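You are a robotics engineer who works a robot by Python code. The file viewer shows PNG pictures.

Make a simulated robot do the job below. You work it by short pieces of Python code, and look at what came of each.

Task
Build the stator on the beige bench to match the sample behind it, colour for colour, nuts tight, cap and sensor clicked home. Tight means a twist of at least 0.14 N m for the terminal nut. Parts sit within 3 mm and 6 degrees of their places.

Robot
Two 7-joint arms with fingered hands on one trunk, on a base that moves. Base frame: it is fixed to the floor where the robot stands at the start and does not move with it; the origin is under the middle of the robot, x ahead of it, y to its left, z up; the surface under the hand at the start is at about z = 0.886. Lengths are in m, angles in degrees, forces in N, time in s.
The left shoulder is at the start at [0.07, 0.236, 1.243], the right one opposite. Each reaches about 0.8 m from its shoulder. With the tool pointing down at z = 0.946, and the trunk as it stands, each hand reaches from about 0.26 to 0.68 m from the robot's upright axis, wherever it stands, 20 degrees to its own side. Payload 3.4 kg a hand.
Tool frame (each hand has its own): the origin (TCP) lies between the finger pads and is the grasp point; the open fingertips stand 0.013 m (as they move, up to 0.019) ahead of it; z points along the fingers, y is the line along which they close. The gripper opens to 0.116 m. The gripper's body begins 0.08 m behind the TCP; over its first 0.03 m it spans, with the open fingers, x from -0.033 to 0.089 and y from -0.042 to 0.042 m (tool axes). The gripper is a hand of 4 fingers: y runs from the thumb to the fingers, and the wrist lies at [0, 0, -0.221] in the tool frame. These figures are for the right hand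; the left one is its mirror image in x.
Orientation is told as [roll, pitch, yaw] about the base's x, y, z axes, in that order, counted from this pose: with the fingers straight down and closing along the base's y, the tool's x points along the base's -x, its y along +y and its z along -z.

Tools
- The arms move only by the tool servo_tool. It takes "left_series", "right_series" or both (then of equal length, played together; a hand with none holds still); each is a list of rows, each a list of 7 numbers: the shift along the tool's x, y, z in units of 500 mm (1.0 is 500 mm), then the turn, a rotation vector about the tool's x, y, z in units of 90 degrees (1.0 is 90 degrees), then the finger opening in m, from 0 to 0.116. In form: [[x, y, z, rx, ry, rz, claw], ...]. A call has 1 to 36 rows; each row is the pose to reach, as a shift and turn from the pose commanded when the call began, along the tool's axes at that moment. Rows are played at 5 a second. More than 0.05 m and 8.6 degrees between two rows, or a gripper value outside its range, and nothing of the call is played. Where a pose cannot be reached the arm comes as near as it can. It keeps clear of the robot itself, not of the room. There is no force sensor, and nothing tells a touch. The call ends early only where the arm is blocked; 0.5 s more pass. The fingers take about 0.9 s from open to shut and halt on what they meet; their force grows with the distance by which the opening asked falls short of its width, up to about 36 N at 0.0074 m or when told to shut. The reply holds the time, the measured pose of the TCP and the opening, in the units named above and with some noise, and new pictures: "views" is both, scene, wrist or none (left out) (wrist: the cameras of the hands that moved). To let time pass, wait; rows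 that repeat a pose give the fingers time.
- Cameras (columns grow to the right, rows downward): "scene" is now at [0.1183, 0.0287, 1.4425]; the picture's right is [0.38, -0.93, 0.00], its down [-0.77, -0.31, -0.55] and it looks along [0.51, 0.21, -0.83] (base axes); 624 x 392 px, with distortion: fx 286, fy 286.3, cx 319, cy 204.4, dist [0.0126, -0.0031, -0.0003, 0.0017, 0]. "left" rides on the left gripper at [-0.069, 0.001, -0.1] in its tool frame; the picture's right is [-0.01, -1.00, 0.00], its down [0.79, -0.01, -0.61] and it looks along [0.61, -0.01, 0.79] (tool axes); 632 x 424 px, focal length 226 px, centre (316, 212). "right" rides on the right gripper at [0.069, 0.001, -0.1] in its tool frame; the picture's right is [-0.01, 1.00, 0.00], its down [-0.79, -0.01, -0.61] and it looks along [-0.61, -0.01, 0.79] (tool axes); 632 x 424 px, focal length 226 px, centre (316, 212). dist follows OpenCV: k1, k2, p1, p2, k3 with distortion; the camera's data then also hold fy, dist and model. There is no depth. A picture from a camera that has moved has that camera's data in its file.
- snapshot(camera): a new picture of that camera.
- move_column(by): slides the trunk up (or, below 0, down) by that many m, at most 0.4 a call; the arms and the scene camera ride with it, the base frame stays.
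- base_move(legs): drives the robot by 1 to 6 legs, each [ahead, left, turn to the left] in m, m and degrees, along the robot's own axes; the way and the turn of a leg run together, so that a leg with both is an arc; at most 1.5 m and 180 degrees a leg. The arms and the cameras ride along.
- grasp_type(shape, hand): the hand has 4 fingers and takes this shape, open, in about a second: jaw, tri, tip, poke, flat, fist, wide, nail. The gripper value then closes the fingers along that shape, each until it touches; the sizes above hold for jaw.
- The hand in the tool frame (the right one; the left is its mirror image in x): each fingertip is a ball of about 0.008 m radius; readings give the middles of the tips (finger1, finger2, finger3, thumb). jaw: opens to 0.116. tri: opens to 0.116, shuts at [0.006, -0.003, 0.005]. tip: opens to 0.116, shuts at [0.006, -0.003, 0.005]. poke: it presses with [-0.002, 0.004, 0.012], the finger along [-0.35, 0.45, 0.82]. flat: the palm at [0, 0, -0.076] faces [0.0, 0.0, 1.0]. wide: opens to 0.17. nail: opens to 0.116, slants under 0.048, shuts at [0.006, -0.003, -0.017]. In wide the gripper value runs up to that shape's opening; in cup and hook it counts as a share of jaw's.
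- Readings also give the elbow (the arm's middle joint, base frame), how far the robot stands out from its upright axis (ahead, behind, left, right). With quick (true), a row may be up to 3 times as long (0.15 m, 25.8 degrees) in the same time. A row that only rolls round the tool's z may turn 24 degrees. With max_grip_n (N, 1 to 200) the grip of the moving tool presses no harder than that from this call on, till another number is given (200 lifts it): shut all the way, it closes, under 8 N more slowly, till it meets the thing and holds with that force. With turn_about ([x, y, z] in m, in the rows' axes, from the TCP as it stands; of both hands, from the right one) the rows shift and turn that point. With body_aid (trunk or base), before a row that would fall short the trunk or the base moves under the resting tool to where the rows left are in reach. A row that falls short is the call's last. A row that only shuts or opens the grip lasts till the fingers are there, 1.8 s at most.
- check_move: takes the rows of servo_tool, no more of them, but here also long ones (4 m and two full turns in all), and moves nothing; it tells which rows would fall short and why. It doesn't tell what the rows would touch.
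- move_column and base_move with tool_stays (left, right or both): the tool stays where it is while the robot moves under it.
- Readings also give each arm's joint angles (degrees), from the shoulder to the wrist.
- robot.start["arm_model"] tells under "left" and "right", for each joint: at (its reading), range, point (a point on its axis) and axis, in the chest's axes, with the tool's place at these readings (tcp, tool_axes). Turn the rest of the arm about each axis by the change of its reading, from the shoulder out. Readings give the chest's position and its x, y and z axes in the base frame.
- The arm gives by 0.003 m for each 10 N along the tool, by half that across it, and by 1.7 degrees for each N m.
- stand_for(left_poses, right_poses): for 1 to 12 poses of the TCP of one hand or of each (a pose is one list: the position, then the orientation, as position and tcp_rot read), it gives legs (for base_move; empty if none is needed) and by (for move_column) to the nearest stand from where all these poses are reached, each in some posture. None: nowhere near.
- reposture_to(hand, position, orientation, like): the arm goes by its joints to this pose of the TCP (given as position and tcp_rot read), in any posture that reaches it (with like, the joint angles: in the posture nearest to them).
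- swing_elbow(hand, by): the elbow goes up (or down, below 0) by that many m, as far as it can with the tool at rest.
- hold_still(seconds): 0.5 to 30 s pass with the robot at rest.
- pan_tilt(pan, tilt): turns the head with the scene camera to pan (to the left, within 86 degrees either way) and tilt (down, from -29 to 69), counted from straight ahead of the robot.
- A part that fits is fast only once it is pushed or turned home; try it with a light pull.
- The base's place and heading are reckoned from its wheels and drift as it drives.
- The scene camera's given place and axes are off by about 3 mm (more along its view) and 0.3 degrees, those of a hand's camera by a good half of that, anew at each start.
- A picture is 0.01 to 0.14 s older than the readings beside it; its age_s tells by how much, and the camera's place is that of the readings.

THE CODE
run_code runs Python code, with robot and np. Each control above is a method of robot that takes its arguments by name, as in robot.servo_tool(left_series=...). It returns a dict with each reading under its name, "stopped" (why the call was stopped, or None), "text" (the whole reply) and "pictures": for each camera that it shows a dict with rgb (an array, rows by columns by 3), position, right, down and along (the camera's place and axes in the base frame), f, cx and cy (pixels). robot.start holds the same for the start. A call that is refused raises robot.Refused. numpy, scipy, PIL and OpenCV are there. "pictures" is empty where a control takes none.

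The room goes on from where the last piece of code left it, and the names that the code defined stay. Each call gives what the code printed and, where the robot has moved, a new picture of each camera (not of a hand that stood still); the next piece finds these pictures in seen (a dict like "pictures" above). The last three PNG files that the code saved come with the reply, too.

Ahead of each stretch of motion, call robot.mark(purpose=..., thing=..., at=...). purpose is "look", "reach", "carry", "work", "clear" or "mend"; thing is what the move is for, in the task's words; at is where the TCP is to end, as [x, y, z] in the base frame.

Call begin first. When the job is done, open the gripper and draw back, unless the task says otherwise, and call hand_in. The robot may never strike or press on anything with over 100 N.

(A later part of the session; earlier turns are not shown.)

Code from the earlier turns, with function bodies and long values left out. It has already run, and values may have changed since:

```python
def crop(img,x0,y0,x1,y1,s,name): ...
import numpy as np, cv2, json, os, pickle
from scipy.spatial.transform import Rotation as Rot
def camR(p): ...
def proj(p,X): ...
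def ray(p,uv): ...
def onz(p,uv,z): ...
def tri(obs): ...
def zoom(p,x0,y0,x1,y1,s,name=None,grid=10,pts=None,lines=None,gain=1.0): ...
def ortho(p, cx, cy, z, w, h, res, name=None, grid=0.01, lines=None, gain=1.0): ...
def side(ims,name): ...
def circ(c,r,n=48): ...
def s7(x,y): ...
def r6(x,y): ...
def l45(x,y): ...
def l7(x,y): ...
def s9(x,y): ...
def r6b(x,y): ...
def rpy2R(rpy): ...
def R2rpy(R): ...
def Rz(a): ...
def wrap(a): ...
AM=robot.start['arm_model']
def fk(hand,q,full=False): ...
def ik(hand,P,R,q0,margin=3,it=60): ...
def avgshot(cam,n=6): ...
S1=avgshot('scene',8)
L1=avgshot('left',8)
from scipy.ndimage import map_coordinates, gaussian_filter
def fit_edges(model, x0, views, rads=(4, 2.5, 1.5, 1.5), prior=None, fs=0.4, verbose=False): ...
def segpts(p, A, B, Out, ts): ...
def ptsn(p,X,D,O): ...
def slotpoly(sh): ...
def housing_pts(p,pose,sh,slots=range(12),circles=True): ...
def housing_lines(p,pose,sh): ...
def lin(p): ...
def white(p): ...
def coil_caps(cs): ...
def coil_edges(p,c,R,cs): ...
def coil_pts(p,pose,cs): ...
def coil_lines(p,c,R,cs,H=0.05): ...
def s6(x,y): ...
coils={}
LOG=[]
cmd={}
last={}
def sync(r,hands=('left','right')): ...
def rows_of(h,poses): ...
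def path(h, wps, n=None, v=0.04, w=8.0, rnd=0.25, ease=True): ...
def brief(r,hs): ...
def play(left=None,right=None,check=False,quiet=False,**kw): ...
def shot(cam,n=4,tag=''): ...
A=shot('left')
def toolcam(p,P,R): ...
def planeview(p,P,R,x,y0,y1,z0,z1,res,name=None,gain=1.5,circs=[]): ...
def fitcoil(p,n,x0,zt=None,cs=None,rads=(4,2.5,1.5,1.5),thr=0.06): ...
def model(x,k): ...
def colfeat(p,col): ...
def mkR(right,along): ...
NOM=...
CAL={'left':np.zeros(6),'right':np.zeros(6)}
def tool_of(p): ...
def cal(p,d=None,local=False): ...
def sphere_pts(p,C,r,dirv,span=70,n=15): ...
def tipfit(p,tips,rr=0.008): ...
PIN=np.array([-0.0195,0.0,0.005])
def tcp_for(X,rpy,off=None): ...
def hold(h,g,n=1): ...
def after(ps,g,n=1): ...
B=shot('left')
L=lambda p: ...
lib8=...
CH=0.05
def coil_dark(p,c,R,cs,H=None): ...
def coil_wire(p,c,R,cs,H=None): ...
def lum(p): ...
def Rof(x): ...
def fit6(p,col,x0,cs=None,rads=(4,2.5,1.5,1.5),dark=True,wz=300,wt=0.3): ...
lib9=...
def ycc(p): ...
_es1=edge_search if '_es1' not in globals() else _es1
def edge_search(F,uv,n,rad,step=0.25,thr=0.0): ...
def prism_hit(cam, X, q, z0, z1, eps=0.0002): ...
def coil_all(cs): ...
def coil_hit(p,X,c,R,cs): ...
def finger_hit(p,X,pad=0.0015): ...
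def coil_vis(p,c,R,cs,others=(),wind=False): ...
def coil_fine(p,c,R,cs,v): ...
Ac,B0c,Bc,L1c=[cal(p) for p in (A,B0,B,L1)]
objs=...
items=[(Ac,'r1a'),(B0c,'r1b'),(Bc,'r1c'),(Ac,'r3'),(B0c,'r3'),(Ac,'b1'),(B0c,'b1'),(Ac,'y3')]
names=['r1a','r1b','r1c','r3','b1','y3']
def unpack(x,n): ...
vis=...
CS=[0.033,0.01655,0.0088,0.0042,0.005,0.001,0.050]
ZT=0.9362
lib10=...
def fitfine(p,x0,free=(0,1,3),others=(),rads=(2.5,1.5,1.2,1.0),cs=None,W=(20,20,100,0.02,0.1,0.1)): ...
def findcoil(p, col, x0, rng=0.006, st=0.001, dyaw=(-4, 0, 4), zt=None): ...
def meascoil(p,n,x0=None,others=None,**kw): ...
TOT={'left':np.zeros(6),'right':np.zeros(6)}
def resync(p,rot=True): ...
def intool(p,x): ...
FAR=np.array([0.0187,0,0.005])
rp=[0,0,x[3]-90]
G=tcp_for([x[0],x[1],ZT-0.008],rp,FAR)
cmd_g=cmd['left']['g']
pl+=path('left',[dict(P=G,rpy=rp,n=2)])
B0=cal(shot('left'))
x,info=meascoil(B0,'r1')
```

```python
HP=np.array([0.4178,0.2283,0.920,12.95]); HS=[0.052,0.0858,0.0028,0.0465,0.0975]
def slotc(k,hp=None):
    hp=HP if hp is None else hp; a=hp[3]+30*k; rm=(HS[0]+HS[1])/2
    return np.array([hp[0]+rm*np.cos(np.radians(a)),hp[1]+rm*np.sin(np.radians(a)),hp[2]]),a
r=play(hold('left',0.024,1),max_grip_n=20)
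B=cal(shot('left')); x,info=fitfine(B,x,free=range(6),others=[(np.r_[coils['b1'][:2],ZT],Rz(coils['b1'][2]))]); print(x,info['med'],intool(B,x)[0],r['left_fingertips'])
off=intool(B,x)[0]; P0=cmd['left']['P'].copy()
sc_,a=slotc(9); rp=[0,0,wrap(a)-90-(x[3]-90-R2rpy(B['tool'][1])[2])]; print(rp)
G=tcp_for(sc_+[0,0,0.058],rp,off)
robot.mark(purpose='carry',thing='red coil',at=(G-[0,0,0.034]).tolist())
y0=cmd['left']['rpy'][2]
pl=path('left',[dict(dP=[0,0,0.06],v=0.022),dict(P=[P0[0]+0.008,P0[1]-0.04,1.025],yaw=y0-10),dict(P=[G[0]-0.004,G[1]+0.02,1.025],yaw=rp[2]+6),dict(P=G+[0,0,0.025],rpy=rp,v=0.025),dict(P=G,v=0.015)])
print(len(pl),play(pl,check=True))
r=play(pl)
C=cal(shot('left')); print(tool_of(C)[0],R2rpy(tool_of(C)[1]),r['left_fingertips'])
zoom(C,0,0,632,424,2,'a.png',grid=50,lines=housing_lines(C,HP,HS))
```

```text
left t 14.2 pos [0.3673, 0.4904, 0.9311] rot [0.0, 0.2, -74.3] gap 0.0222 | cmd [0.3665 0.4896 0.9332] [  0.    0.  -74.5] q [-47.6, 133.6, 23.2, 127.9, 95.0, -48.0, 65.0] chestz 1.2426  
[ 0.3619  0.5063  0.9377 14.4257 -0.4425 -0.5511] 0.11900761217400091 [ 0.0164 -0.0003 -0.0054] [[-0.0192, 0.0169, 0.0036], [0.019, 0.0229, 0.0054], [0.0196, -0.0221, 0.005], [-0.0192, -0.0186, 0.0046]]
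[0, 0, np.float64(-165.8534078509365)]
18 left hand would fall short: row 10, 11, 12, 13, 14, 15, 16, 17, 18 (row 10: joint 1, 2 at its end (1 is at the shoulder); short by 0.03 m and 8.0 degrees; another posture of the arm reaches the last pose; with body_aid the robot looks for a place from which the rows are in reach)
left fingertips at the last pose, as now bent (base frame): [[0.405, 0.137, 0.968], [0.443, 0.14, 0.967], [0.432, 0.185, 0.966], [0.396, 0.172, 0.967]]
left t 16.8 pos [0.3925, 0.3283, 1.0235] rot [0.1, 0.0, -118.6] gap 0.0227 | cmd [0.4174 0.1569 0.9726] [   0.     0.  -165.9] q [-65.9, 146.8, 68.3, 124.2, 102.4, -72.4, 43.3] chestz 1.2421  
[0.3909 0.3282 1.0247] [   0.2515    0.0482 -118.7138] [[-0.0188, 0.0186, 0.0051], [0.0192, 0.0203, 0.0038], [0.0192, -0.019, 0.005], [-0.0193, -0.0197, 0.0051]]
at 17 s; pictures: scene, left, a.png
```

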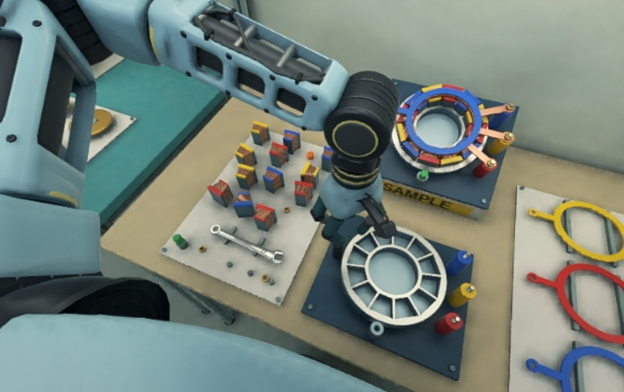

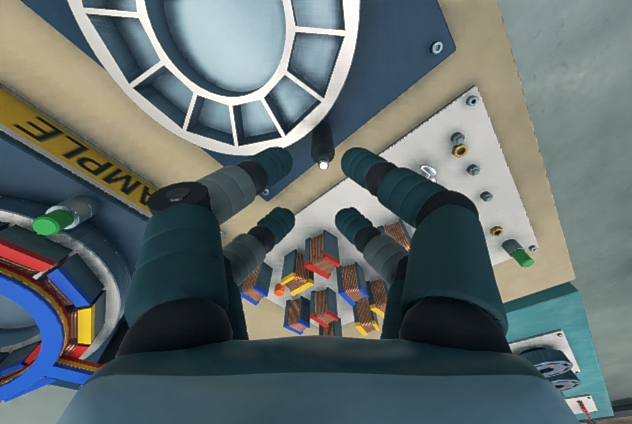

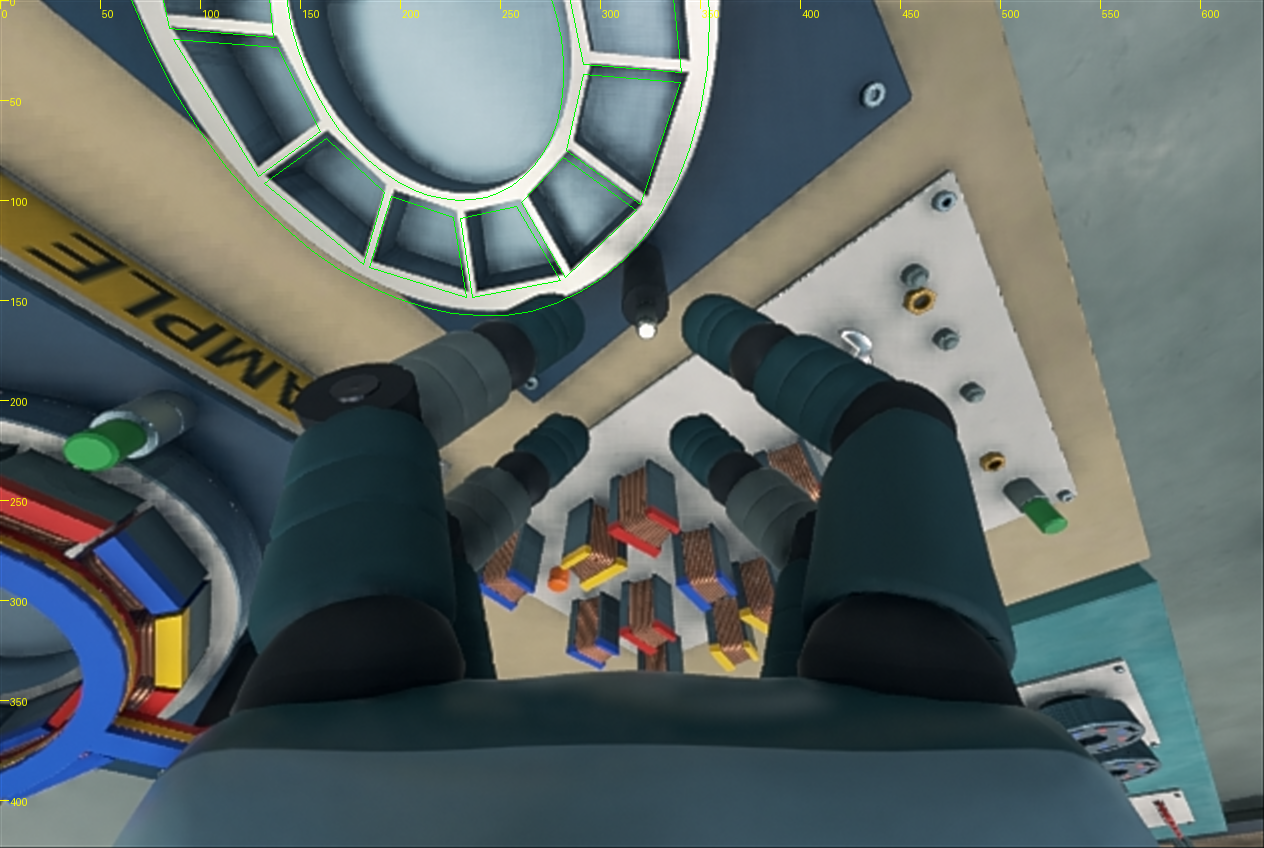

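```python
cmd['left']['P'],Rr=tool_of(C); cmd['left']['rpy']=R2rpy(Rr)
lib11 = r'''
CHEST=[np.array([0.0686,0.1745,1.2425]),Rz(13.4)]
def to_chest(P,rpy,dz=0): return CHEST[1].T@(np.asarray(P)-CHEST[0]-[0,0,dz]),CHEST[1].T@rpy2R(rpy)
def _ang(a,u,v):
    u=u-a*(a@u); v=v-a*(a@v); return np.degrees(np.arctan2(a@np.cross(u,v),u@v))
def _three(a1,a2,a3,R):
    # angles with Rot(a1,t1)Rot(a2,t2)Rot(a3,t3)=R ; two solutions
    v=R@a3; c=a1@a2; al=((a1@v)-c*(a2@a3))/(1-c*c); be=((a2@a3)-c*(a1@v))/(1-c*c); n=np.cross(a1,a2)
    g2=(1-al*al-be*be-2*al*be*c)/(n@n); out=[]
    for s in (1,-1):
        z=al*a1+be*a2+s*np.sqrt(max(g2,0))*n; t2=_ang(a2,a3,z); t1=_ang(a1,z,v)
        M=(Rot.from_rotvec(a1*t1,degrees=True)*Rot.from_rotvec(a2*t2,degrees=True)).as_matrix().T@R; u=np.cross(a3,a2)
        out.append(np.array([t1,t2,_ang(a3,u,M@u)]))
    return out
def ik_sw(h,P,R,psi):
    # psi: 0 elbow straight out, +90 up, -90 down
    m=AM[h]; pt=np.array(m['point']); ax=np.array(m['axis']); ax/=np.linalg.norm(ax,axis=1)[:,None]; at=np.array(m['at']); Rt0=np.array(m['tool_axes']).T
    S,E0,W0=pt[1],pt[3],pt[5]; l1=np.linalg.norm(E0-S); l2=np.linalg.norm(W0-E0); W=P+R@Rt0.T@(W0-np.array(m['tcp'])); d=np.linalg.norm(W-S)
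    if d>l1+l2-1e-3: return []
    u=(W-S)/d; o=np.cross([0,0,1.],u); o/=np.linalg.norm(o); up=np.cross(u,o); o=o*(1 if h=='left' else -1)
    ca=(l1*l1+d*d-l2*l2)/(2*l1*d); E=S+l1*(ca*u+np.sqrt(1-ca*ca)*(np.cos(np.radians(psi))*o+np.sin(np.radians(psi))*up))
    q4=np.degrees(np.arccos((E-S)@(W-E)/l1/l2)); R4=Rot.from_rotvec(ax[3]*(q4-at[3]),degrees=True).as_matrix()
    Rs=Rot.align_vectors([E-S,W-E],[E0-S,R4@(W0-E0)])[0].as_matrix(); Rw=(Rs@R4).T@R@Rt0.T; out=[]
    for a in _three(ax[0],ax[1],ax[2],Rs):
        for b in _three(ax[4],ax[5],ax[6],Rw):
            q=wrap(np.r_[a+at[:3],q4,b+at[4:]]); rg=np.array(m['range']); out.append((q,np.minimum(q-rg[:,0],rg[:,1]-q).min(),E))
    return out
'''
open('lib11.py','w').write(lib11); exec(lib11)
tests={'r1':([0.367,0.49,0.932],-75),'r1up':([0.367,0.49,1.025],-75),'r2':([0.357,0.65,0.932],-90),'y4':([0.547,0.71,0.932],-77),'b4':([0.58,0.51,0.932],-83),'b4f':([0.584,0.47,0.932],-263),'sens':([0.228,0.63,0.92],-77)}
for k,yaw in ((9,-167),(10,-137),(0,-77),(2,-17),(3,13),(4,-137),(6,-77),(8,-17)):
    tests['s%d'%k]=(slotc(k)[0]+[0,0,0.02],yaw); tests['s%dup'%k]=(slotc(k)[0]+[0,0,0.105],yaw)
for n,(P,yaw) in tests.items():
    line=n.ljust(6)
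    for psi in (-40,-20,0,20,45):
        s=[z for z in ik_sw('left',*to_chest(P,[0,0,yaw]),psi) if z[0][1]<90 and z[0][1]>-90 and z[0][5]<0]
        line+=' | '+(' '.join('%4d'%v for v in s[0][0])+' m%3d'%s[0][1] if s else 'far')
    print(line)
x,info=fit_edges(lambda x,k:housing_pts(C,x[:4],[x[4],x[5],x[6],x[7],0.0975]),np.r_[HP+[-0.002,0.002,0,0],HS[:4]],[(white(C),0.08)],rads=(5,3,2,1.5,1.2)); print(x,info['n'],info['med'])
S4=shot('scene'); print(meascoil(S4,'r1',rng=0.02,others=[])[0], meascoil(S1,'r3',others=[])[0],meascoil(S1,'b1',others=[])[0])
```

```text
r1     |   21   42  -28  115   50 -108   41 m  6 |   39   56  -50  115   64  -95   50 m 19 |   72   62  -89  115   76  -80   55 m 28 |  106   56 -128  115   87  -64   57 m 18 |  126   39 -155  115  104  -44   55 m -8
r1up   |   36   43  -26  118   64 -122   48 m -7 |   54   58  -49  118   78 -106   54 m  8 |   90   64  -89  118   90  -90   55 m 24 |  126   58 -130  118  102  -74   53 m 16 |  146   39 -157  118  120  -55   45 m-10
r2     |   11   48   -1  100   51 -106   -4 m  8 |   16   64  -17  100   66  -94    3 m 20 |   47   77  -59  100   79  -80    7 m 34 |  116   74 -139  100   93  -65    8 m  7 |  136   55 -172  100  113  -48    3 m-25
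y4     |   67   29  -41   31   49  -90   -7 m 24 |   72   33  -63   31   68  -86   -4 m 28 |   79   34  -86   31   87  -81   -3 m 29 |   85   33 -109   31  107  -75   -4 m 29 |   92   30 -137   31  132  -70   -7 m  9
b4     |   61   18  -47   54   49  -96   16 m 18 |   69   23  -68   54   67  -89   20 m 25 |   80   25  -90   54   85  -81   22 m 33 |   90   23 -112   54  103  -72   22 m 34 |  100   16 -137   54  128  -62   16 m  9
b4f    |   61   15  -49   54   49  -97 -158 m 13 |   70   19  -70   54   67  -89 -154 m 17 |   80   21  -91   54   85  -81 -152 m 19 |   90   19 -112   54  103  -72 -153 m 18 |  100   12 -137   54  128  -62 -158 m  9
sens   |  -27   38   31  123   48 -107    0 m  7 |  -41   54   33  123   61  -93    9 m 20 |  -66   68   48  123   71  -78   16 m  0 | -124   75   95  123   81  -62   20 m-58 |  177   62  140  123   95  -41   20 m -7
s9     |   55   -9  -71   80   50 -104  -11 m 10 |   68   -6  -84   80   67  -93   -5 m 16 |   82   -6  -97   80   83  -81   -2 m 16 |   95  -10 -110   80   99  -69   -2 m 12 |  110  -18 -125   80  122  -55   -9 m  4
s9up   |   63  -12  -64   82   57 -114   -9 m  0 |   76   -7  -76   82   74 -102   -3 m 12 |   90   -5  -89   82   90  -90   -2 m 17 |  103   -7 -102   82  106  -77   -3 m 15 |  120  -13 -117   82  128  -64  -11 m  9
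s10    |   56   -8  -68   74   50 -102   12 m 12 |   69   -5  -82   74   67  -92   18 m 17 |   81   -5  -97   74   84  -81   20 m 17 |   94   -8 -111   74  100  -70   20 m 14 |  108  -16 -127   74  123  -56   14 m  6
s10up  |   64  -11  -62   77   56 -112   14 m  2 |   77   -6  -75   77   73 -102   19 m 12 |   90   -4  -89   77   90  -90   21 m 18 |  103   -6 -103   77  106  -78   19 m 16 |  118  -12 -120   77  128  -65   12 m 10
s0     |   56    0  -64   78   50 -103   64 m 11 |   68    4  -79   78   67  -93   71 m 21 |   82    5  -96   78   83  -81   74 m 28 |   94    2 -112   78   99  -69   73 m 25 |  108   -6 -130   78  122  -55   67 m 16
s0up   |   64   -1  -58   81   56 -113   67 m  1 |   76    4  -73   81   74 -102   72 m 12 |   90    6  -89   81   90  -90   74 m 24 |  103    4 -105   81  106  -78   72 m 27 |  119   -2 -124   81  128  -64   65 m 20
s2     |   50   13  -62   96   51 -107  126 m  7 |   65   18  -78   96   67  -95  134 m 19 |   81   19  -96   96   81  -81  137 m 33 |   97   14 -114   96   95  -67  138 m 32 |  113    4 -132   96  116  -50  132 m 14
s2up   |   59   10  -56   98   60 -118  130 m -3 |   73   17  -72   98   76 -104  136 m 10 |   90   19  -89   98   90  -90  138 m 24 |  106   17 -107   98  104  -76  136 m 35 |  124    8 -126   98  125  -59  128 m 20
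s3     |   47   16  -63  104   51 -108  161 m  6 |   63   21  -79  104   66  -95  169 m  2 |   81   22  -97  104   79  -81  173 m -1 |   98   17 -115  104   92  -66  174 m -2 |  116    5 -132  104  112  -47  169 m  2
s3up   |   56   13  -56  107   62 -119  166 m -4 |   72   20  -72  107   77 -105  172 m  0 |   90   23  -89  107   90  -90  173 m -1 |  108   20 -107  107  103  -75  171 m  0 |  127   11 -126  107  123  -57  163 m  8
s4     |   46   16  -66  110   51 -109   17 m  5 |   63   20  -82  110   66  -95   25 m 19 |   82   20  -99  110   78  -81   30 m 33 |   99   15 -115  110   91  -65   32 m 31 |  117    3 -131  110  109  -46   27 m 15
s4up   |   55   11  -58  112   63 -120   23 m -5 |   71   18  -73  112   77 -106   29 m  8 |   90   21  -89  112   90  -90   30 m 24 |  108   19 -105  112  103  -74   28 m 31 |  128    9 -123  112  121  -56   20 m 23
s6     |   49    5  -74  106   51 -108   88 m  6 |   65    7  -87  106   66  -95   96 m 19 |   82    6 -100  106   79  -81  100 m 29 |   98    2 -112  106   92  -66  101 m 25 |  116   -8 -125  106  111  -47   96 m 14
s6up   |   57    0  -65  108   62 -120   93 m -5 |   73    5  -76  108   77 -105   98 m  9 |   90    7  -89  108   90  -90  100 m 24 |  107    5 -102  108  103  -75   98 m 28 |  127   -1 -116  108  122  -57   90 m 21
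s8     |   53   -6  -73   88   51 -105  143 m  9 |   67   -4  -86   88   67  -94  150 m 18 |   82   -4  -98   88   82  -81  154 m 17 |   96   -8 -110   88   97  -68  154 m 14 |  112  -17 -124   88  119  -52  148 m  5
s8up   |   61  -10  -66   90   58 -116  147 m -1 |   75   -5  -77   90   75 -103  152 m 11 |   90   -4  -89   90   90  -90  154 m 17 |  105   -5 -101   90  105  -76  152 m 17 |  122  -11 -115   90  126  -61  144 m 11
[ 0.4141  0.2264  0.921  12.9185  0.0524  0.086   0.0034  0.0469] [238] 0.10744735799300728
[ 0.364   0.5088  0.9362 14.7651  0.      0.    ] [ 0.4627  0.4802  0.9362 22.0388  0.      0.    ] [   0.3667    0.5651    0.9362 -139.1098    0.        0.    ]
at 17 s; pictures: none, as the robot has not moved
```

```python
coils['r1']=np.array([0.3622,0.5077,14.6])
q0=np.array(last['left_joint angles'])
c=coils['r2']; rp=[0,0,c[2]+90]; G=tcp_for([c[0],c[1],1.025],rp)
for psi in (-30,-15):
    s=[z for z in ik_sw('left',*to_chest(G,rp),psi) if abs(z[0][1])<90 and z[0][5]<0][0]; q1=s[0]; print(psi,q1)
    for t in np.linspace(0,1,9):
        P,R=fk('left',q0+(q1-q0)*t); print(np.round(CHEST[1]@P+CHEST[0],3),np.round(R2rpy(CHEST[1]@R)))
```

```text
-30 [  27.0545   63.5264  -10.306   102.8694   69.8882 -112.7745    4.5306]
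[0.39  0.326 1.027] [   0.    0. -119.]
[0.436 0.441 1.061] [   3.   11. -109.]
[0.443 0.547 1.1  ] [  6.  18. -98.]
[0.422 0.635 1.125] [  8.  20. -88.]
[0.389 0.697 1.129] [  9.  19. -81.]
[0.361 0.731 1.111] [  7.  15. -77.]
[0.35  0.736 1.08 ] [  4.  10. -77.]
[0.361 0.717 1.05 ] [  2.   4. -82.]
[0.389 0.68  1.031] [ -0.   0. -90.]
-15 [  39.0848   75.0766  -30.2927  102.8694   80.8343 -101.9955    7.4777]
[0.39  0.326 1.027] [   0.    0. -119.]
[0.432 0.44  1.056] [   2.   11. -108.]
[0.439 0.546 1.092] [  5.  18. -97.]
[0.418 0.631 1.117] [  7.  19. -87.]
[0.387 0.691 1.121] [  7.  18. -80.]
[0.361 0.722 1.105] [  6.  13. -76.]
[0.352 0.728 1.077] [  4.   8. -77.]
[0.363 0.711 1.049] [  2.   3. -82.]
[0.389 0.68  1.031] [ -0.   0. -90.]
at 17 s; pictures: none, as the robot has not moved
```

```python
lib11=lib11.replace("q4=np.degrees(np.arccos((E-S)@(W-E)/l1/l2));","q4=np.degrees(np.arccos((E-S)@(W-E)/l1/l2))+at[3]-np.degrees(np.arccos((E0-S)@(W0-E0)/l1/l2));")
open('lib11.py','w').write(lib11); exec(lib11)
G=tcp_for([c[0],c[1],1.01],rp)
s=[z for z in ik_sw('left',*to_chest(G,rp),-25) if abs(z[0][1])<90 and z[0][5]<0][0]; q1=s[0]; print(q1,G)
for t in np.linspace(0,1,6):
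    P,R=fk('left',q0+(q1-q0)*t); print(np.round(CHEST[1]@P+CHEST[0],3),np.round(R2rpy(CHEST[1]@R)))
assert np.linalg.norm(CHEST[1]@P+CHEST[0]-G)<0.004
robot.mark(purpose='mend',thing='red coil',at=G.tolist())
r=robot.reposture_to(hand='left',position=G.tolist(),orientation=[float(v) for v in rp],like=q1.tolist()); last.update(r); print(r['text'])
cmd['left'].update(P=G.copy(),rpy=np.array(rp,float)); TOT['left']*=0
A=cal(shot('left')); print(A['tool'][0],R2rpy(A['tool'][1]))
for n in ('r2','b1','r1','y1'):
    x,info=meascoil(A,n); print(n,x,coils[n],info['n'],info['med'])
zoom(A,0,0,632,424,2,'a.png',grid=50,lines=L(A))
```

```text
[   9.9933   67.2903    0.7896  114.2523   73.5199 -109.0925   10.3506] [0.3569 0.6515 1.015 ]
[0.39  0.326 1.027] [   0.    0. -119.]
[0.432 0.482 1.068] [   3.   13. -105.]
[0.411 0.607 1.099] [  5.  18. -92.]
[0.368 0.678 1.092] [  5.  15. -84.]
[0.343 0.69  1.055] [  2.   8. -83.]
[0.357 0.652 1.015] [ -0.   0. -90.]
clock: 20.1
left_position: [0.3575, 0.6517, 1.0152]
left_tcp_rot: [-0.1, 0.1, -89.3]
left_finger_gap: 0.0228
left_shape: tip
left_fingertips: [[-0.0191, 0.0201, 0.0057], [0.0192, 0.0203, 0.0038], [0.0192, -0.019, 0.005], [-0.0193, -0.0197, 0.0051]]
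left_joint angles: [9.2, 67.5, 1.3, 115.3, 73.6, -108.9, 11.3]
left_elbow: [0.0647, 0.6744, 1.1449]
right_position: [0.5475, -0.0596, 1.13]
right_tcp_rot: [0.1, 0.0, 103.2]
right_finger_gap: 0.116
right_shape: jaw
right_fingertips: [[0.0194, 0.0659, 0.0051], [-0.0194, 0.0658, 0.0052], [-0.019, -0.0657, 0.0052], [0.019, -0.0653, 0.0052]]
right_joint angles: [133.4, 74.0, -119.1, 111.6, -74.8, 98.0, 35.9]
right_elbow: [0.3282, -0.2697, 1.3019]
trunk travel left (down, up): [-0.75, 0.19]
robot x, y, heading: [0.0691, 0.1792, 13.7]
stands out: [0.489, 0.263, 0.562, 0.561]
chest position: [0.0689, 0.1746, 1.245]
chest axes: [[0.9728, 0.2317, -0.0019], [-0.2317, 0.9728, -0.0001], [0.0019, 0.0006, 1.0]]
head pan, tilt: [22.0, 56.3]
[0.3567 0.6525 1.0146] [ -0.0002   0.2043 -89.3529]
r2 [   0.3569    0.6308    0.9362 -179.1009    0.        0.    ] [   0.357    0.632 -179.6  ] [72] 0.07821812124096784
b1 [   0.3645    0.5635    0.9362 -140.3825    0.        0.    ] [   0.3647    0.5644 -140.    ] [48] 0.16709010253495837
r1 [ 0.3562  0.5017  0.9362 10.6     0.      0.    ] [ 0.3622  0.5077 14.6   ] [0] 0.0
y1 [ 0.4214  0.6188  0.9362 16.767   0.      0.    ] [ 0.425   0.6166 16.6684] [94] 0.18079503415288742
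at 20 s; pictures: scene, left, a.png
```

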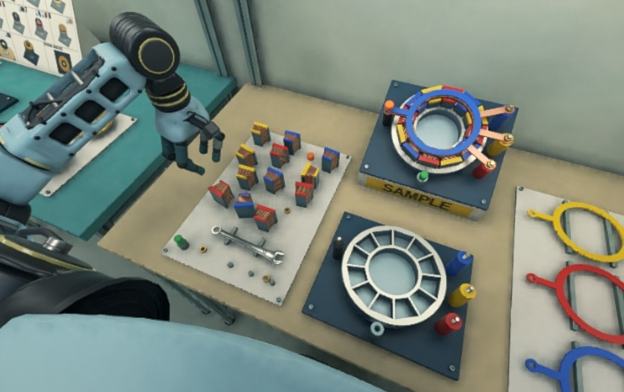

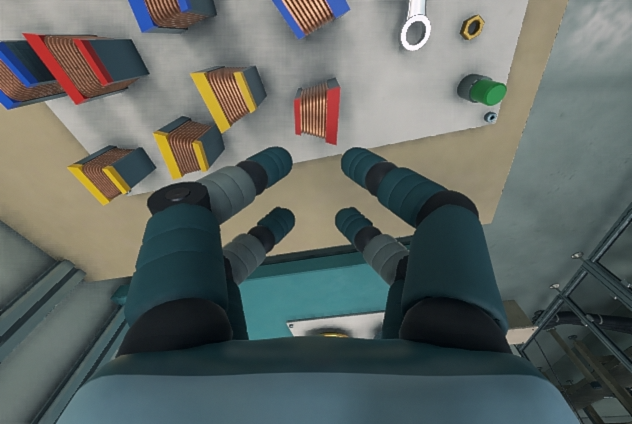

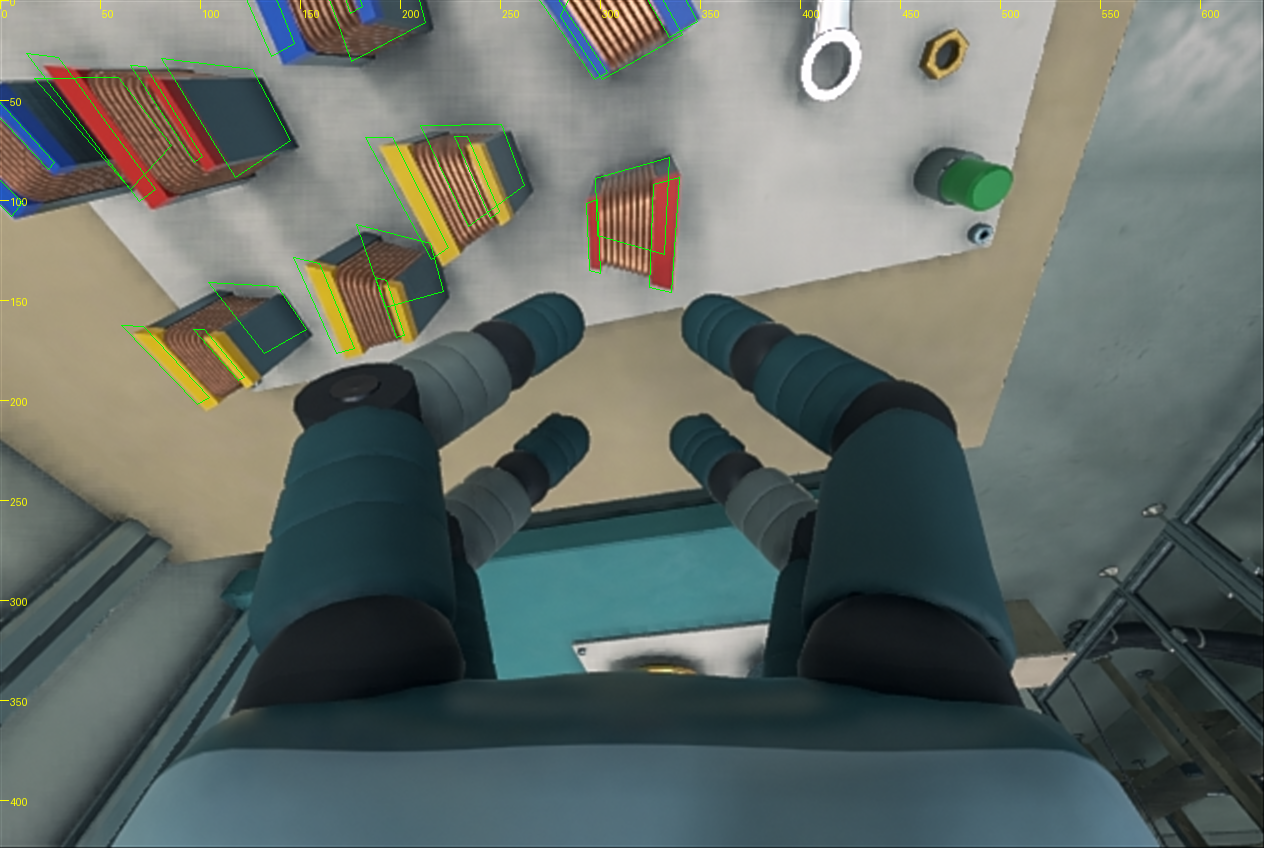

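```python
for n in ('y1','y2','y4','r4','b3','r2'):
    x,info=meascoil(A,n,rng=0.008); print(n,x[[0,1,3]],coils[n],info['n'],round(info['med'],2))
    if info['med']<0.25 and info['n'][0]>50: coils[n]=x[[0,1,3]]
c=coils['r2']; rp=[0,0,c[2]+90]; G=tcp_for([c[0],c[1],ZT-0.008],rp)-np.array([-0.0002,0.001,-0.0004])
robot.mark(purpose='reach',thing='red coil',at=G.tolist())
pl=path('left',[dict(P=G+[0,0,0.03],rpy=rp,g=0.043,v=0.025),dict(P=G,v=0.015)])
r=play(pl)
B0=cal(shot('left')); x,info=meascoil(B0,'r2'); o=intool(B0,x)[0]; print(x,info['n'],info['med'],o,B0['tool'][0],R2rpy(B0['tool'][1]))
if info['med']<0.2 and np.abs(o[:2]-PIN[:2]).max()<0.003:
    r=play(hold('left',0.024,1),max_grip_n=30); print(r['left_fingertips'])
    robot.mark(purpose='carry',thing='red coil',at=[0.355,0.232,0.94])
    r=play(path('left',[dict(dP=[0,0,0.02],v=0.01)])); print(r['left_fingertips'])
    B=cal(shot('left')); x2,info=fitfine(B,x+[0,0,0.02,0,0,0],free=range(6),rads=(4,2.5,1.5,1.0)); print(x2,info['n'],info['med'],intool(B,x2)[0],B['tool'][0],R2rpy(B['tool'][1]))
    side([zoom(B0,230,80,400,250,4,gain=1.3),zoom(B,230,80,400,250,4,gain=1.3,pts=info['pts'])],'a.png')
```

```text
y1 [ 0.4214  0.6188 16.767 ] [ 0.425   0.6166 16.6684] [94] 0.18
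y2 [0.4684 0.6651 1.0299] [0.4711 0.6623 1.065 ] [83] 0.13
y4 [ 0.5512  0.6922 12.9847] [ 0.5531  0.6886 12.6242] [86] 0.08
r4 [ 0.5203  0.6016 10.8029] [ 0.5228  0.599  10.7057] [111] 0.21
b3 [ 0.5743  0.6066 16.2193] [ 0.5758  0.604  16.9365] [23] 0.09
r2 [   0.3569    0.6308 -179.1009] [   0.357    0.632 -179.6  ] [72] 0.08
left t 21.7 pos [0.3563, 0.6501, 0.9345] rot [-0.1, 0.1, -89.4] gap 0.0421 | cmd [0.3568 0.6493 0.9336] [  0.    0.  -89.1] q [1.4, 69.1, -5.9, 112.9, 68.8, -94.2, 10.7] chestz 1.2443  
[   0.3569    0.6306    0.9362 -180.4483    0.        0.    ] [67] 0.2415600703850001 [-0.0191  0.0006 -0.0014] [0.3561 0.6497 0.9349] [ -0.0616   0.2249 -89.3677]
at 22 s; pictures: scene, left
```

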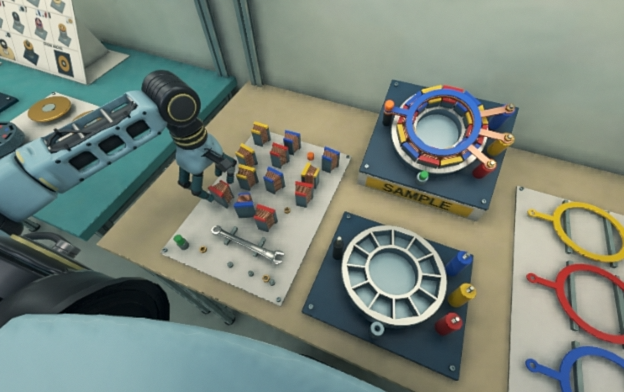

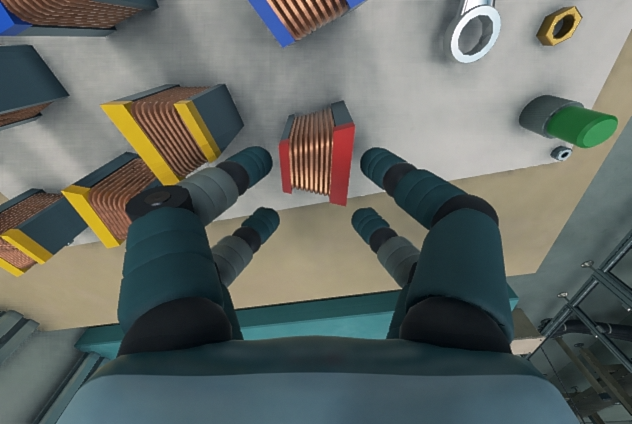

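```python
x1,info=fitfine(B0,x,free=range(6)); print(x1,info['n'],info['med'],intool(B0,x1)[0]); p0=info['pts']
r=play(hold('left',0.024,1),max_grip_n=30); print(r['left_fingertips'])
B1=cal(shot('left')); x1,info=fitfine(B1,x1,free=range(6)); print(x1,info['n'],info['med'],intool(B1,x1)[0])
robot.mark(purpose='carry',thing='red coil',at=[0.355,0.232,0.94])
r=play(path('left',[dict(dP=[0,0,0.02],v=0.01)])); print(r['left_fingertips'])
B=cal(shot('left')); x2,info=fitfine(B,x1+[0,0,0.02,0,0,0],free=range(6),rads=(4,2.5,1.5,1.0)); print(x2,info['n'],info['med'],intool(B,x2)[0],B['tool'][0],R2rpy(B['tool'][1]))
side([zoom(B0,255,85,375,215,4,gain=1.3,pts=p0),zoom(B1,255,85,375,215,4,gain=1.3),zoom(B,255,85,375,215,4,gain=1.3,pts=info['pts'])],'a.png')
```

```text
[   0.3568    0.6304    0.9374 -179.5298    0.1969    0.1091] [69] 0.05904995515410543 [-0.0192  0.0004 -0.0027]
left t 23.2 pos [0.3556, 0.6498, 0.9326] rot [-0.1, 0.2, -89.4] gap 0.0257 | cmd [0.3568 0.6493 0.9336] [  0.    0.  -89.1] q [1.3, 69.1, -5.9, 113.0, 68.7, -94.1, 10.8] chestz 1.2443  
[[-0.0191, 0.0216, 0.0036], [0.0195, 0.0084, 0.0002], [0.0189, -0.0065, -0.0009], [-0.0186, -0.0207, 0.0035]]
[   0.3583    0.6305    0.9374 -179.5497    0.2126   -0.0498] [64] 0.08298765756147994 [-0.0191  0.0007 -0.004 ]
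left t 24.5 pos [0.3569, 0.6499, 0.9535] rot [-0.1, 0.2, -89.4] gap 0.0263 | cmd [0.3568 0.6493 0.9536] [  0.    0.  -89.1] q [2.4, 70.3, -4.2, 114.1, 71.1, -96.4, 11.4] chestz 1.2443  
[[-0.0194, 0.0237, 0.0048], [0.0191, 0.011, 0.0004], [0.0184, -0.0094, 0.0005], [-0.0185, -0.0222, 0.0039]]
[   0.3578    0.6311    0.9568 -179.4931    1.0206   -0.1583] [69] 0.06618509346240017 [-0.019   0.0007 -0.0033] [0.3569 0.6501 0.9536] [ -0.0545   0.2719 -89.3357]
at 25 s; pictures: scene, left, a.png
```

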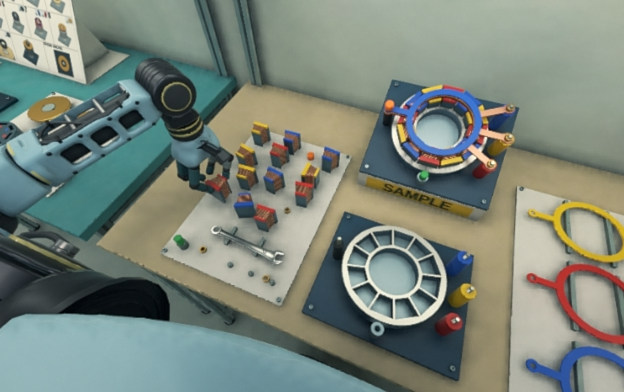

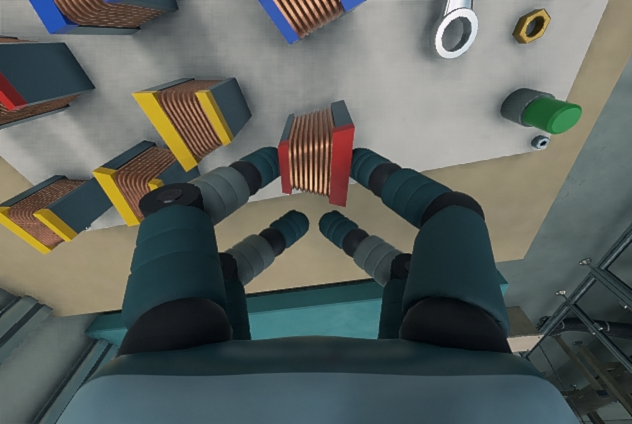

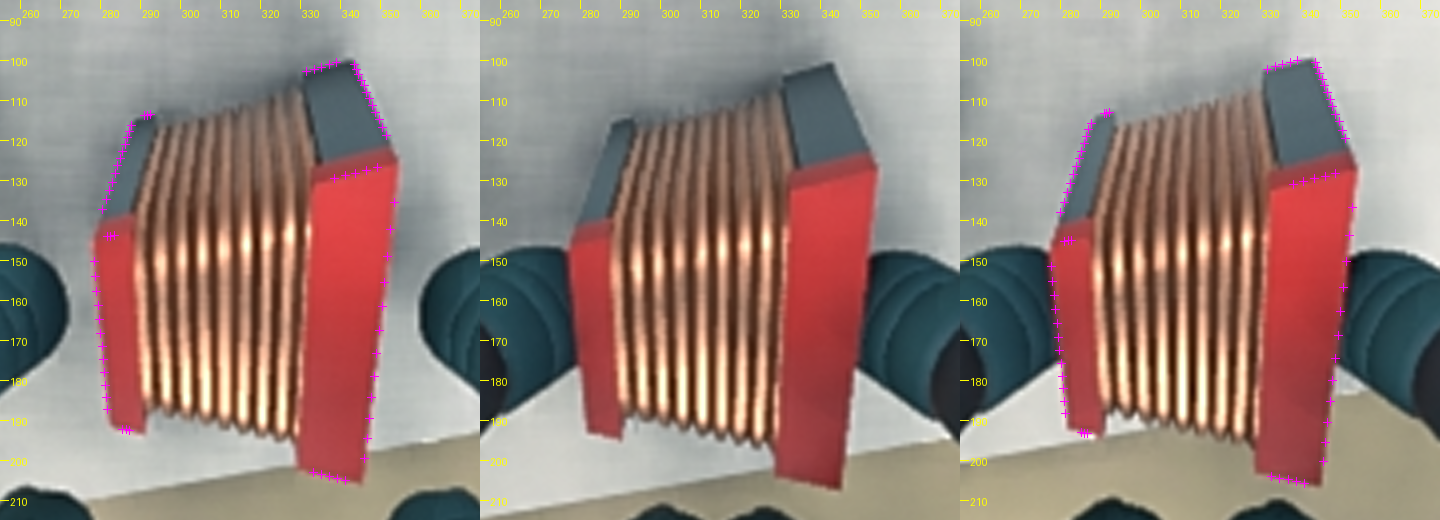

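```python
lib12 = r'''
SEATED={}
FLOOR=0.892
def inframe(p):
    # the same picture, with the camera placed by the commanded pose
    h=p['cam']; t,Rc=NOM[h]; d=CAL[h]; P=p['cmd'][h]['P']; R=rpy2R(p['cmd'][h]['rpy'])
    Rn=Rc@Rot.from_rotvec(d[3:6]).as_matrix().T@R.T; q=dict(p); q.update(position=P+R@(t+d[:3]),right=Rn[0],down=Rn[1],along=Rn[2]); q['tool']=(P.copy(),R); return q
def housing_geo(pose,sh,nt=8):
    c=np.array(pose[:3]); Q=slotpoly(sh); A=[];B=[];O=[]
    for k in range(12):
        q=Q@Rz(30*k).T; m=q.mean(0)
        for i in range(4): A.append(q[i]);B.append(q[(i+1)%4]);O.append(m-(q[i]+q[(i+1)%4])/2)
    ts=np.linspace(0.1,0.9,nt); A,B,O=map(np.array,(A,B,O))
    X=(A[:,None]+(B-A)[:,None]*ts[None,:,None]).reshape(-1,3); D=np.repeat(B-A,len(ts),0); O=np.repeat(O,len(ts),0)
    a=np.linspace(0,2*np.pi,120,endpoint=False); e=np.stack([np.cos(a),np.sin(a),0*a],1); t=np.stack([-np.sin(a),np.cos(a),0*a],1)
    X=np.vstack([X,sh[3]*e[::2],sh[4]*e]); D=np.vstack([D,t[::2],t]); O=np.vstack([O,-e[::2],e])
    R=Rz(pose[3]) if len(pose)<6 else Rof(pose)@Rz(pose[3])
    return X@R.T+c,D@R.T,O@R.T
def fat(cs,e=0.0012): return [cs[0]+2*e,cs[1]+e]+list(cs[2:])
def seated_poses(hp):
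    return [(slotc(k,hp)[0]+[0,0,FLOOR+0.05-0.920],Rz(slotc(k,hp)[1])) for k in SEATED]
def fithousing(p,x0,occ=(),free=(0,1,2,3),sh=None,rads=(5,3,2,1.5,1.2),search=0.004):
    sh=np.array(HS if sh is None else sh); x0=np.r_[x0[:4],0,0,sh]; free=list(free); F=white(p)
    def full(y): x=x0.copy(); x[free]=y; return x
    def vis(x):
        X=housing_geo(x[:6],x[6:])[0]; v=~finger_hit(p,X,0.002)
        for c,R in list(occ)+seated_poses(x): v&=~coil_hit(p,X,c,R,fat(CS))
        uv=proj(p,X); return v&(uv[:,0]>3)&(uv[:,0]<628)&(uv[:,1]>3)&(uv[:,1]<420)
    v=vis(x0)
    if search:
        X,D,O=[a[v] for a in housing_geo(x0[:6],x0[6:])]; O=O/np.linalg.norm(O,axis=1)[:,None]; g=np.arange(-search,search+1e-9,0.001); best=(-9,None); Fs=gaussian_filter(F,0.7)
        for dx in g:
            for dy in g:
                a=proj(p,X+[dx,dy,0]-0.0011*O); b=proj(p,X+[dx,dy,0]+0.0011*O)
                s=(map_coordinates(Fs,[a[:,1],a[:,0]],order=1)-map_coordinates(Fs,[b[:,1],b[:,0]],order=1)).mean()
                if s>best[0]: best=(s,(dx,dy))
        x0[:2]+=best[1]; rads=rads[1:]
    y=x0[free]; W=np.array([10,10,50,0.02,0.5,0.5,100,100,100,100,100])
    for rr in (rads[:-2],rads[-2:]):
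        v=vis(full(y))
        def model(y,k): x=full(y); return ptsn(p,*[a[v] for a in housing_geo(x[:6],x[6:])])
        y,info=fit_edges(model,y,[(F,0.08)],rads=rr,prior=lambda y:(y-x0[free])*W[free])
    info['pts']=model(y,0)[0][info['obs'][0][2]]
    return full(y),info
def ok_move(left=None,right=None):
    t=play(left,right,check=True)
    if not t.startswith('every row is in reach'): raise RuntimeError(t)
def tool_for_coil(held,ctop,phi,yaw_ref):
    o,Rct=held; R=Rz(phi)@Rct.T; rp=R2rpy(R); rp[2]=yaw_ref+wrap(rp[2]-yaw_ref); return np.asarray(ctop)-R@o,rp
def held_pose(p,held):
    P,R=p['tool']; Rw=R@held[1]; e=Rot.from_matrix(Rw).as_euler('xyz',degrees=True); return np.r_[P+R@held[0],e[2],e[0],e[1]]
def measure_slot(k,held,hp0=None,n=6,show=True,**kw):
    p=inframe(shot('left',n,tag='slot%d'%k)); x,ic=fitfine(p,held_pose(p,held),free=range(6),rads=(3,2,1.2,1.0)); R=Rz(x[3])@Rof(x)
    hp,ih=fithousing(p,HP if hp0 is None else hp0,occ=[(x[:3],R)],**kw); sc,phi=slotc(k,hp); bot=x[:3]+R@[0,0,-CS[6]]; e=Rz(phi).T@(bot-sc); newheld=intool(p,x)
    print('housing',hp[:4],ih['n'],round(ih['med'],2),'| coil in tool',np.round(newheld[0]*1000,1),ic['n'],round(ic['med'],2))
    print('coil bottom vs slot: radial %.2f tang %.2f above rim %.1f mm, yaw %.2f, tilt %.2f %.2f'%(*(e*1000),wrap(x[3]-phi),x[4],x[5]))
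    if show:
        Q=slotpoly(HS); Q=np.vstack([Q,Q[:1]])@Rz(phi).T+hp[:3]
        zoom(p,150,0,480,260,4,'a.png',gain=1.15,grid=50,pts=np.vstack([ic['pts'],ih['pts']]),lines=[proj(p,Q)])
    return dict(p=p,x=x,hp=hp,held=newheld,e=e,dyaw=wrap(x[3]-phi),ic=ic,ih=ih,phi=phi,sc=sc)
'''
open('lib12.py','w').write(lib12); exec(lib12)
held=intool(B,x2); del coils['r2']
HP=np.array([0.4158,0.2275,0.9208,12.93]); HS=[0.0523,0.086,0.0032,0.0468,0.0978]
k=6; sc_,phi=slotc(k); G,rp=tool_for_coil(held,sc_+[0,0,0.057],phi,-77); print(G,rp)
P0=cmd['left']['P'].copy()
pl=path('left',[dict(P=P0+[0,-0.004,0.04],v=0.025),dict(P=[P0[0],P0[1]-0.05,1.022]),dict(P=[G[0],G[1]+0.04,1.022],rpy=rp),dict(P=G+[0,0,0.022],v=0.03),dict(P=G,v=0.015)])
ok_move(pl); r=play(pl)
M=measure_slot(k,held); print(tool_of(M['p'])[0],R2rpy(tool_of(M['p'])[1]))
```

```text
[0.3435 0.2304 0.9749] [  0.1066   1.2921 -76.9118]
left t 28.7 pos [0.3438, 0.2306, 0.9754] rot [0.2, 1.3, -77.0] gap 0.0238 | cmd [0.3435 0.2304 0.9749] [  0.1   1.3 -76.9] q [77.1, 16.3, -89.5, 122.4, 77.9, -95.3, 105.3] chestz 1.2426  
housing [ 0.4168  0.2283  0.92   13.0909] [261] 0.16 | coil in tool [-19.8   0.5  -4.3] [23] 0.17
coil bottom vs slot: radial 2.95 tang 3.23 above rim 8.9 mm, yaw 0.20, tilt 2.30 -1.82
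[0.3435 0.2304 0.9749] [  0.1066   1.2921 -76.9118]
at 29 s; pictures: scene, left, a.png
```

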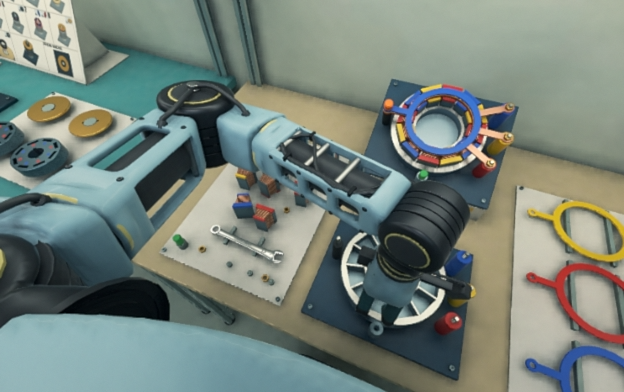

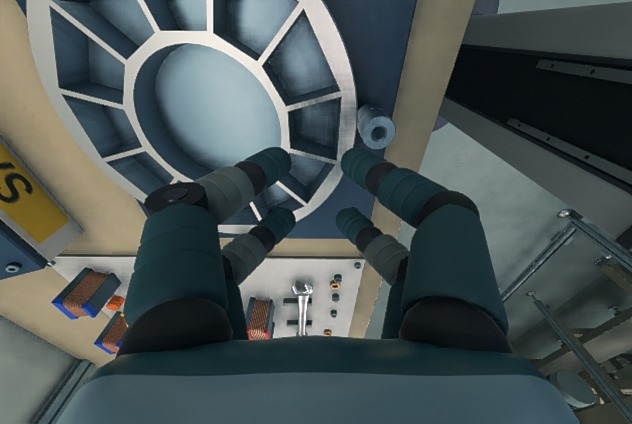

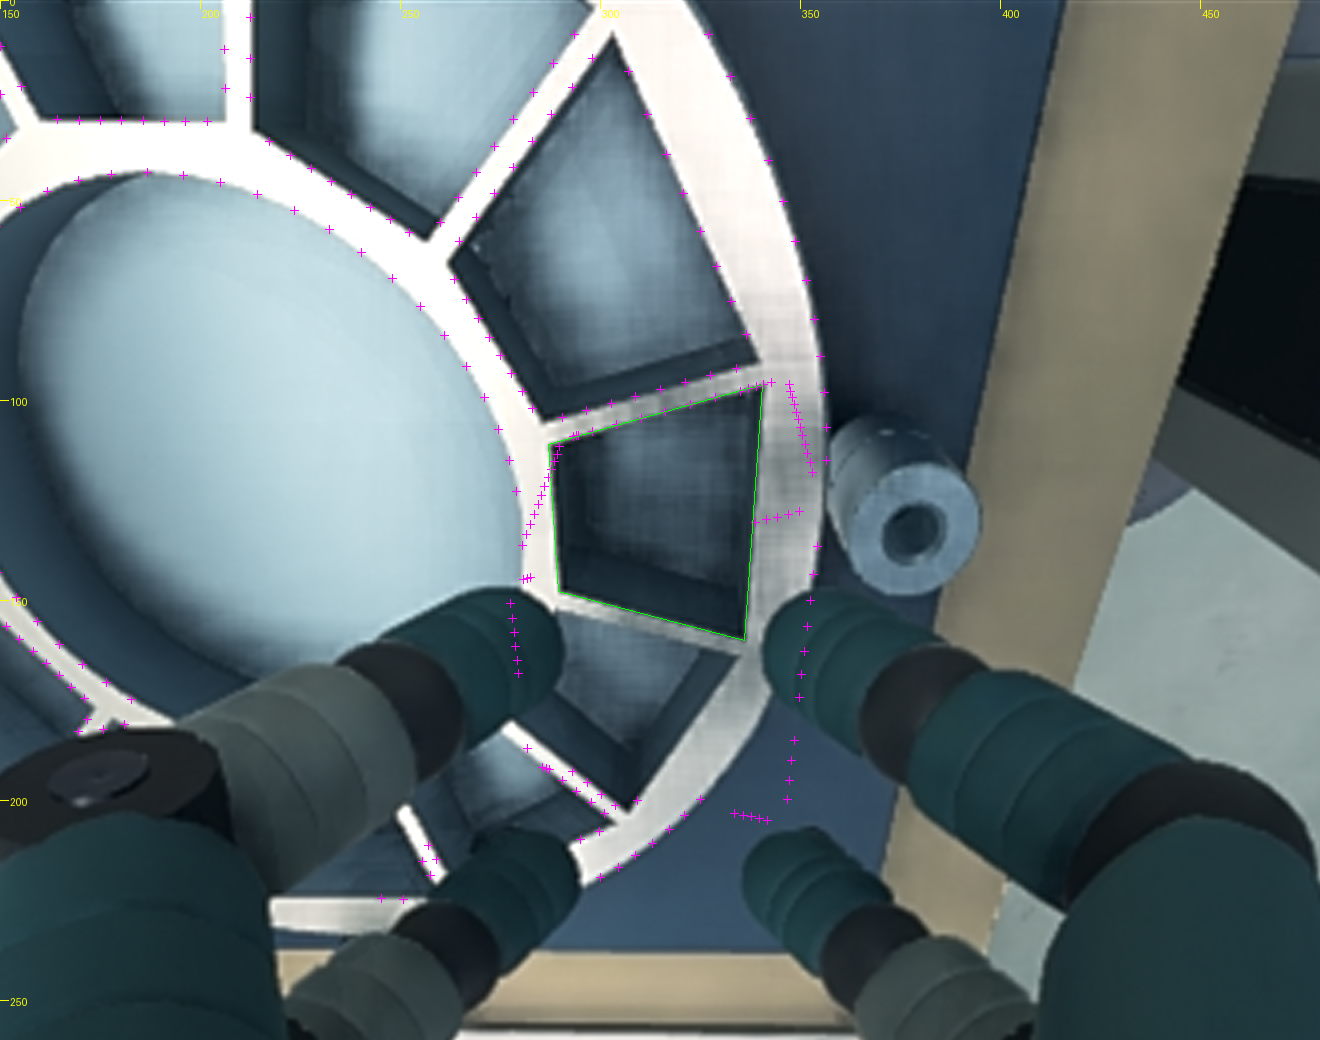

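```python
S5=shot('scene',6); R5=shot('right',6)
zoom(S5,130,90,500,392,3.4,'a.png',grid=50)
zoom(M['p'],20,230,400,360,3.6,'b.png',grid=20)
zoom(R5,220,180,440,340,5.5,'c.png',grid=20)
for l in LOG[-4:]: print(l[0]['clock'],l[0]['left_finger_gap'],l[0]['left_fingertips'], [s for s in l[0]['text'].split('\n') if not s.startswith(('left_','right_','chest','head','stands','robot','trunk','clock'))])
print([row[6] for row in rows_of('left',pl)])
```

```text
21.7 0.0421 [[-0.0188, 0.0302, 0.0053], [0.0186, 0.0291, 0.0039], [0.0189, -0.029, 0.0051], [-0.0181, -0.0302, 0.0054]] ["left joints allow a turn about the tool's z of: [180.0, -170.0]"]
23.2 0.0257 [[-0.0191, 0.0216, 0.0036], [0.0195, 0.0084, 0.0002], [0.0189, -0.0065, -0.0009], [-0.0186, -0.0207, 0.0035]] ["left joints allow a turn about the tool's z of: [180.0, -170.0]"]
24.5 0.0263 [[-0.0194, 0.0237, 0.0048], [0.0191, 0.011, 0.0004], [0.0184, -0.0094, 0.0005], [-0.0185, -0.0222, 0.0039]] ["left joints allow a turn about the tool's z of: [180.0, -170.0]"]
28.7 0.0238 [[-0.0188, 0.0205, 0.0038], [0.0191, 0.0204, 0.0047], [0.0191, -0.0199, 0.0055], [-0.0187, -0.0201, 0.0047]] ["left joints allow a turn about the tool's z of: [270.0, -70.0]"]
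[0.024, 0.024, 0.024, 0.024, 0.024, 0.024, 0.024, 0.024, 0.024, 0.024, 0.024, 0.024, 0.024, 0.024, 0.024, 0.024]
at 29 s; pictures: a.png, b.png, c.png
```

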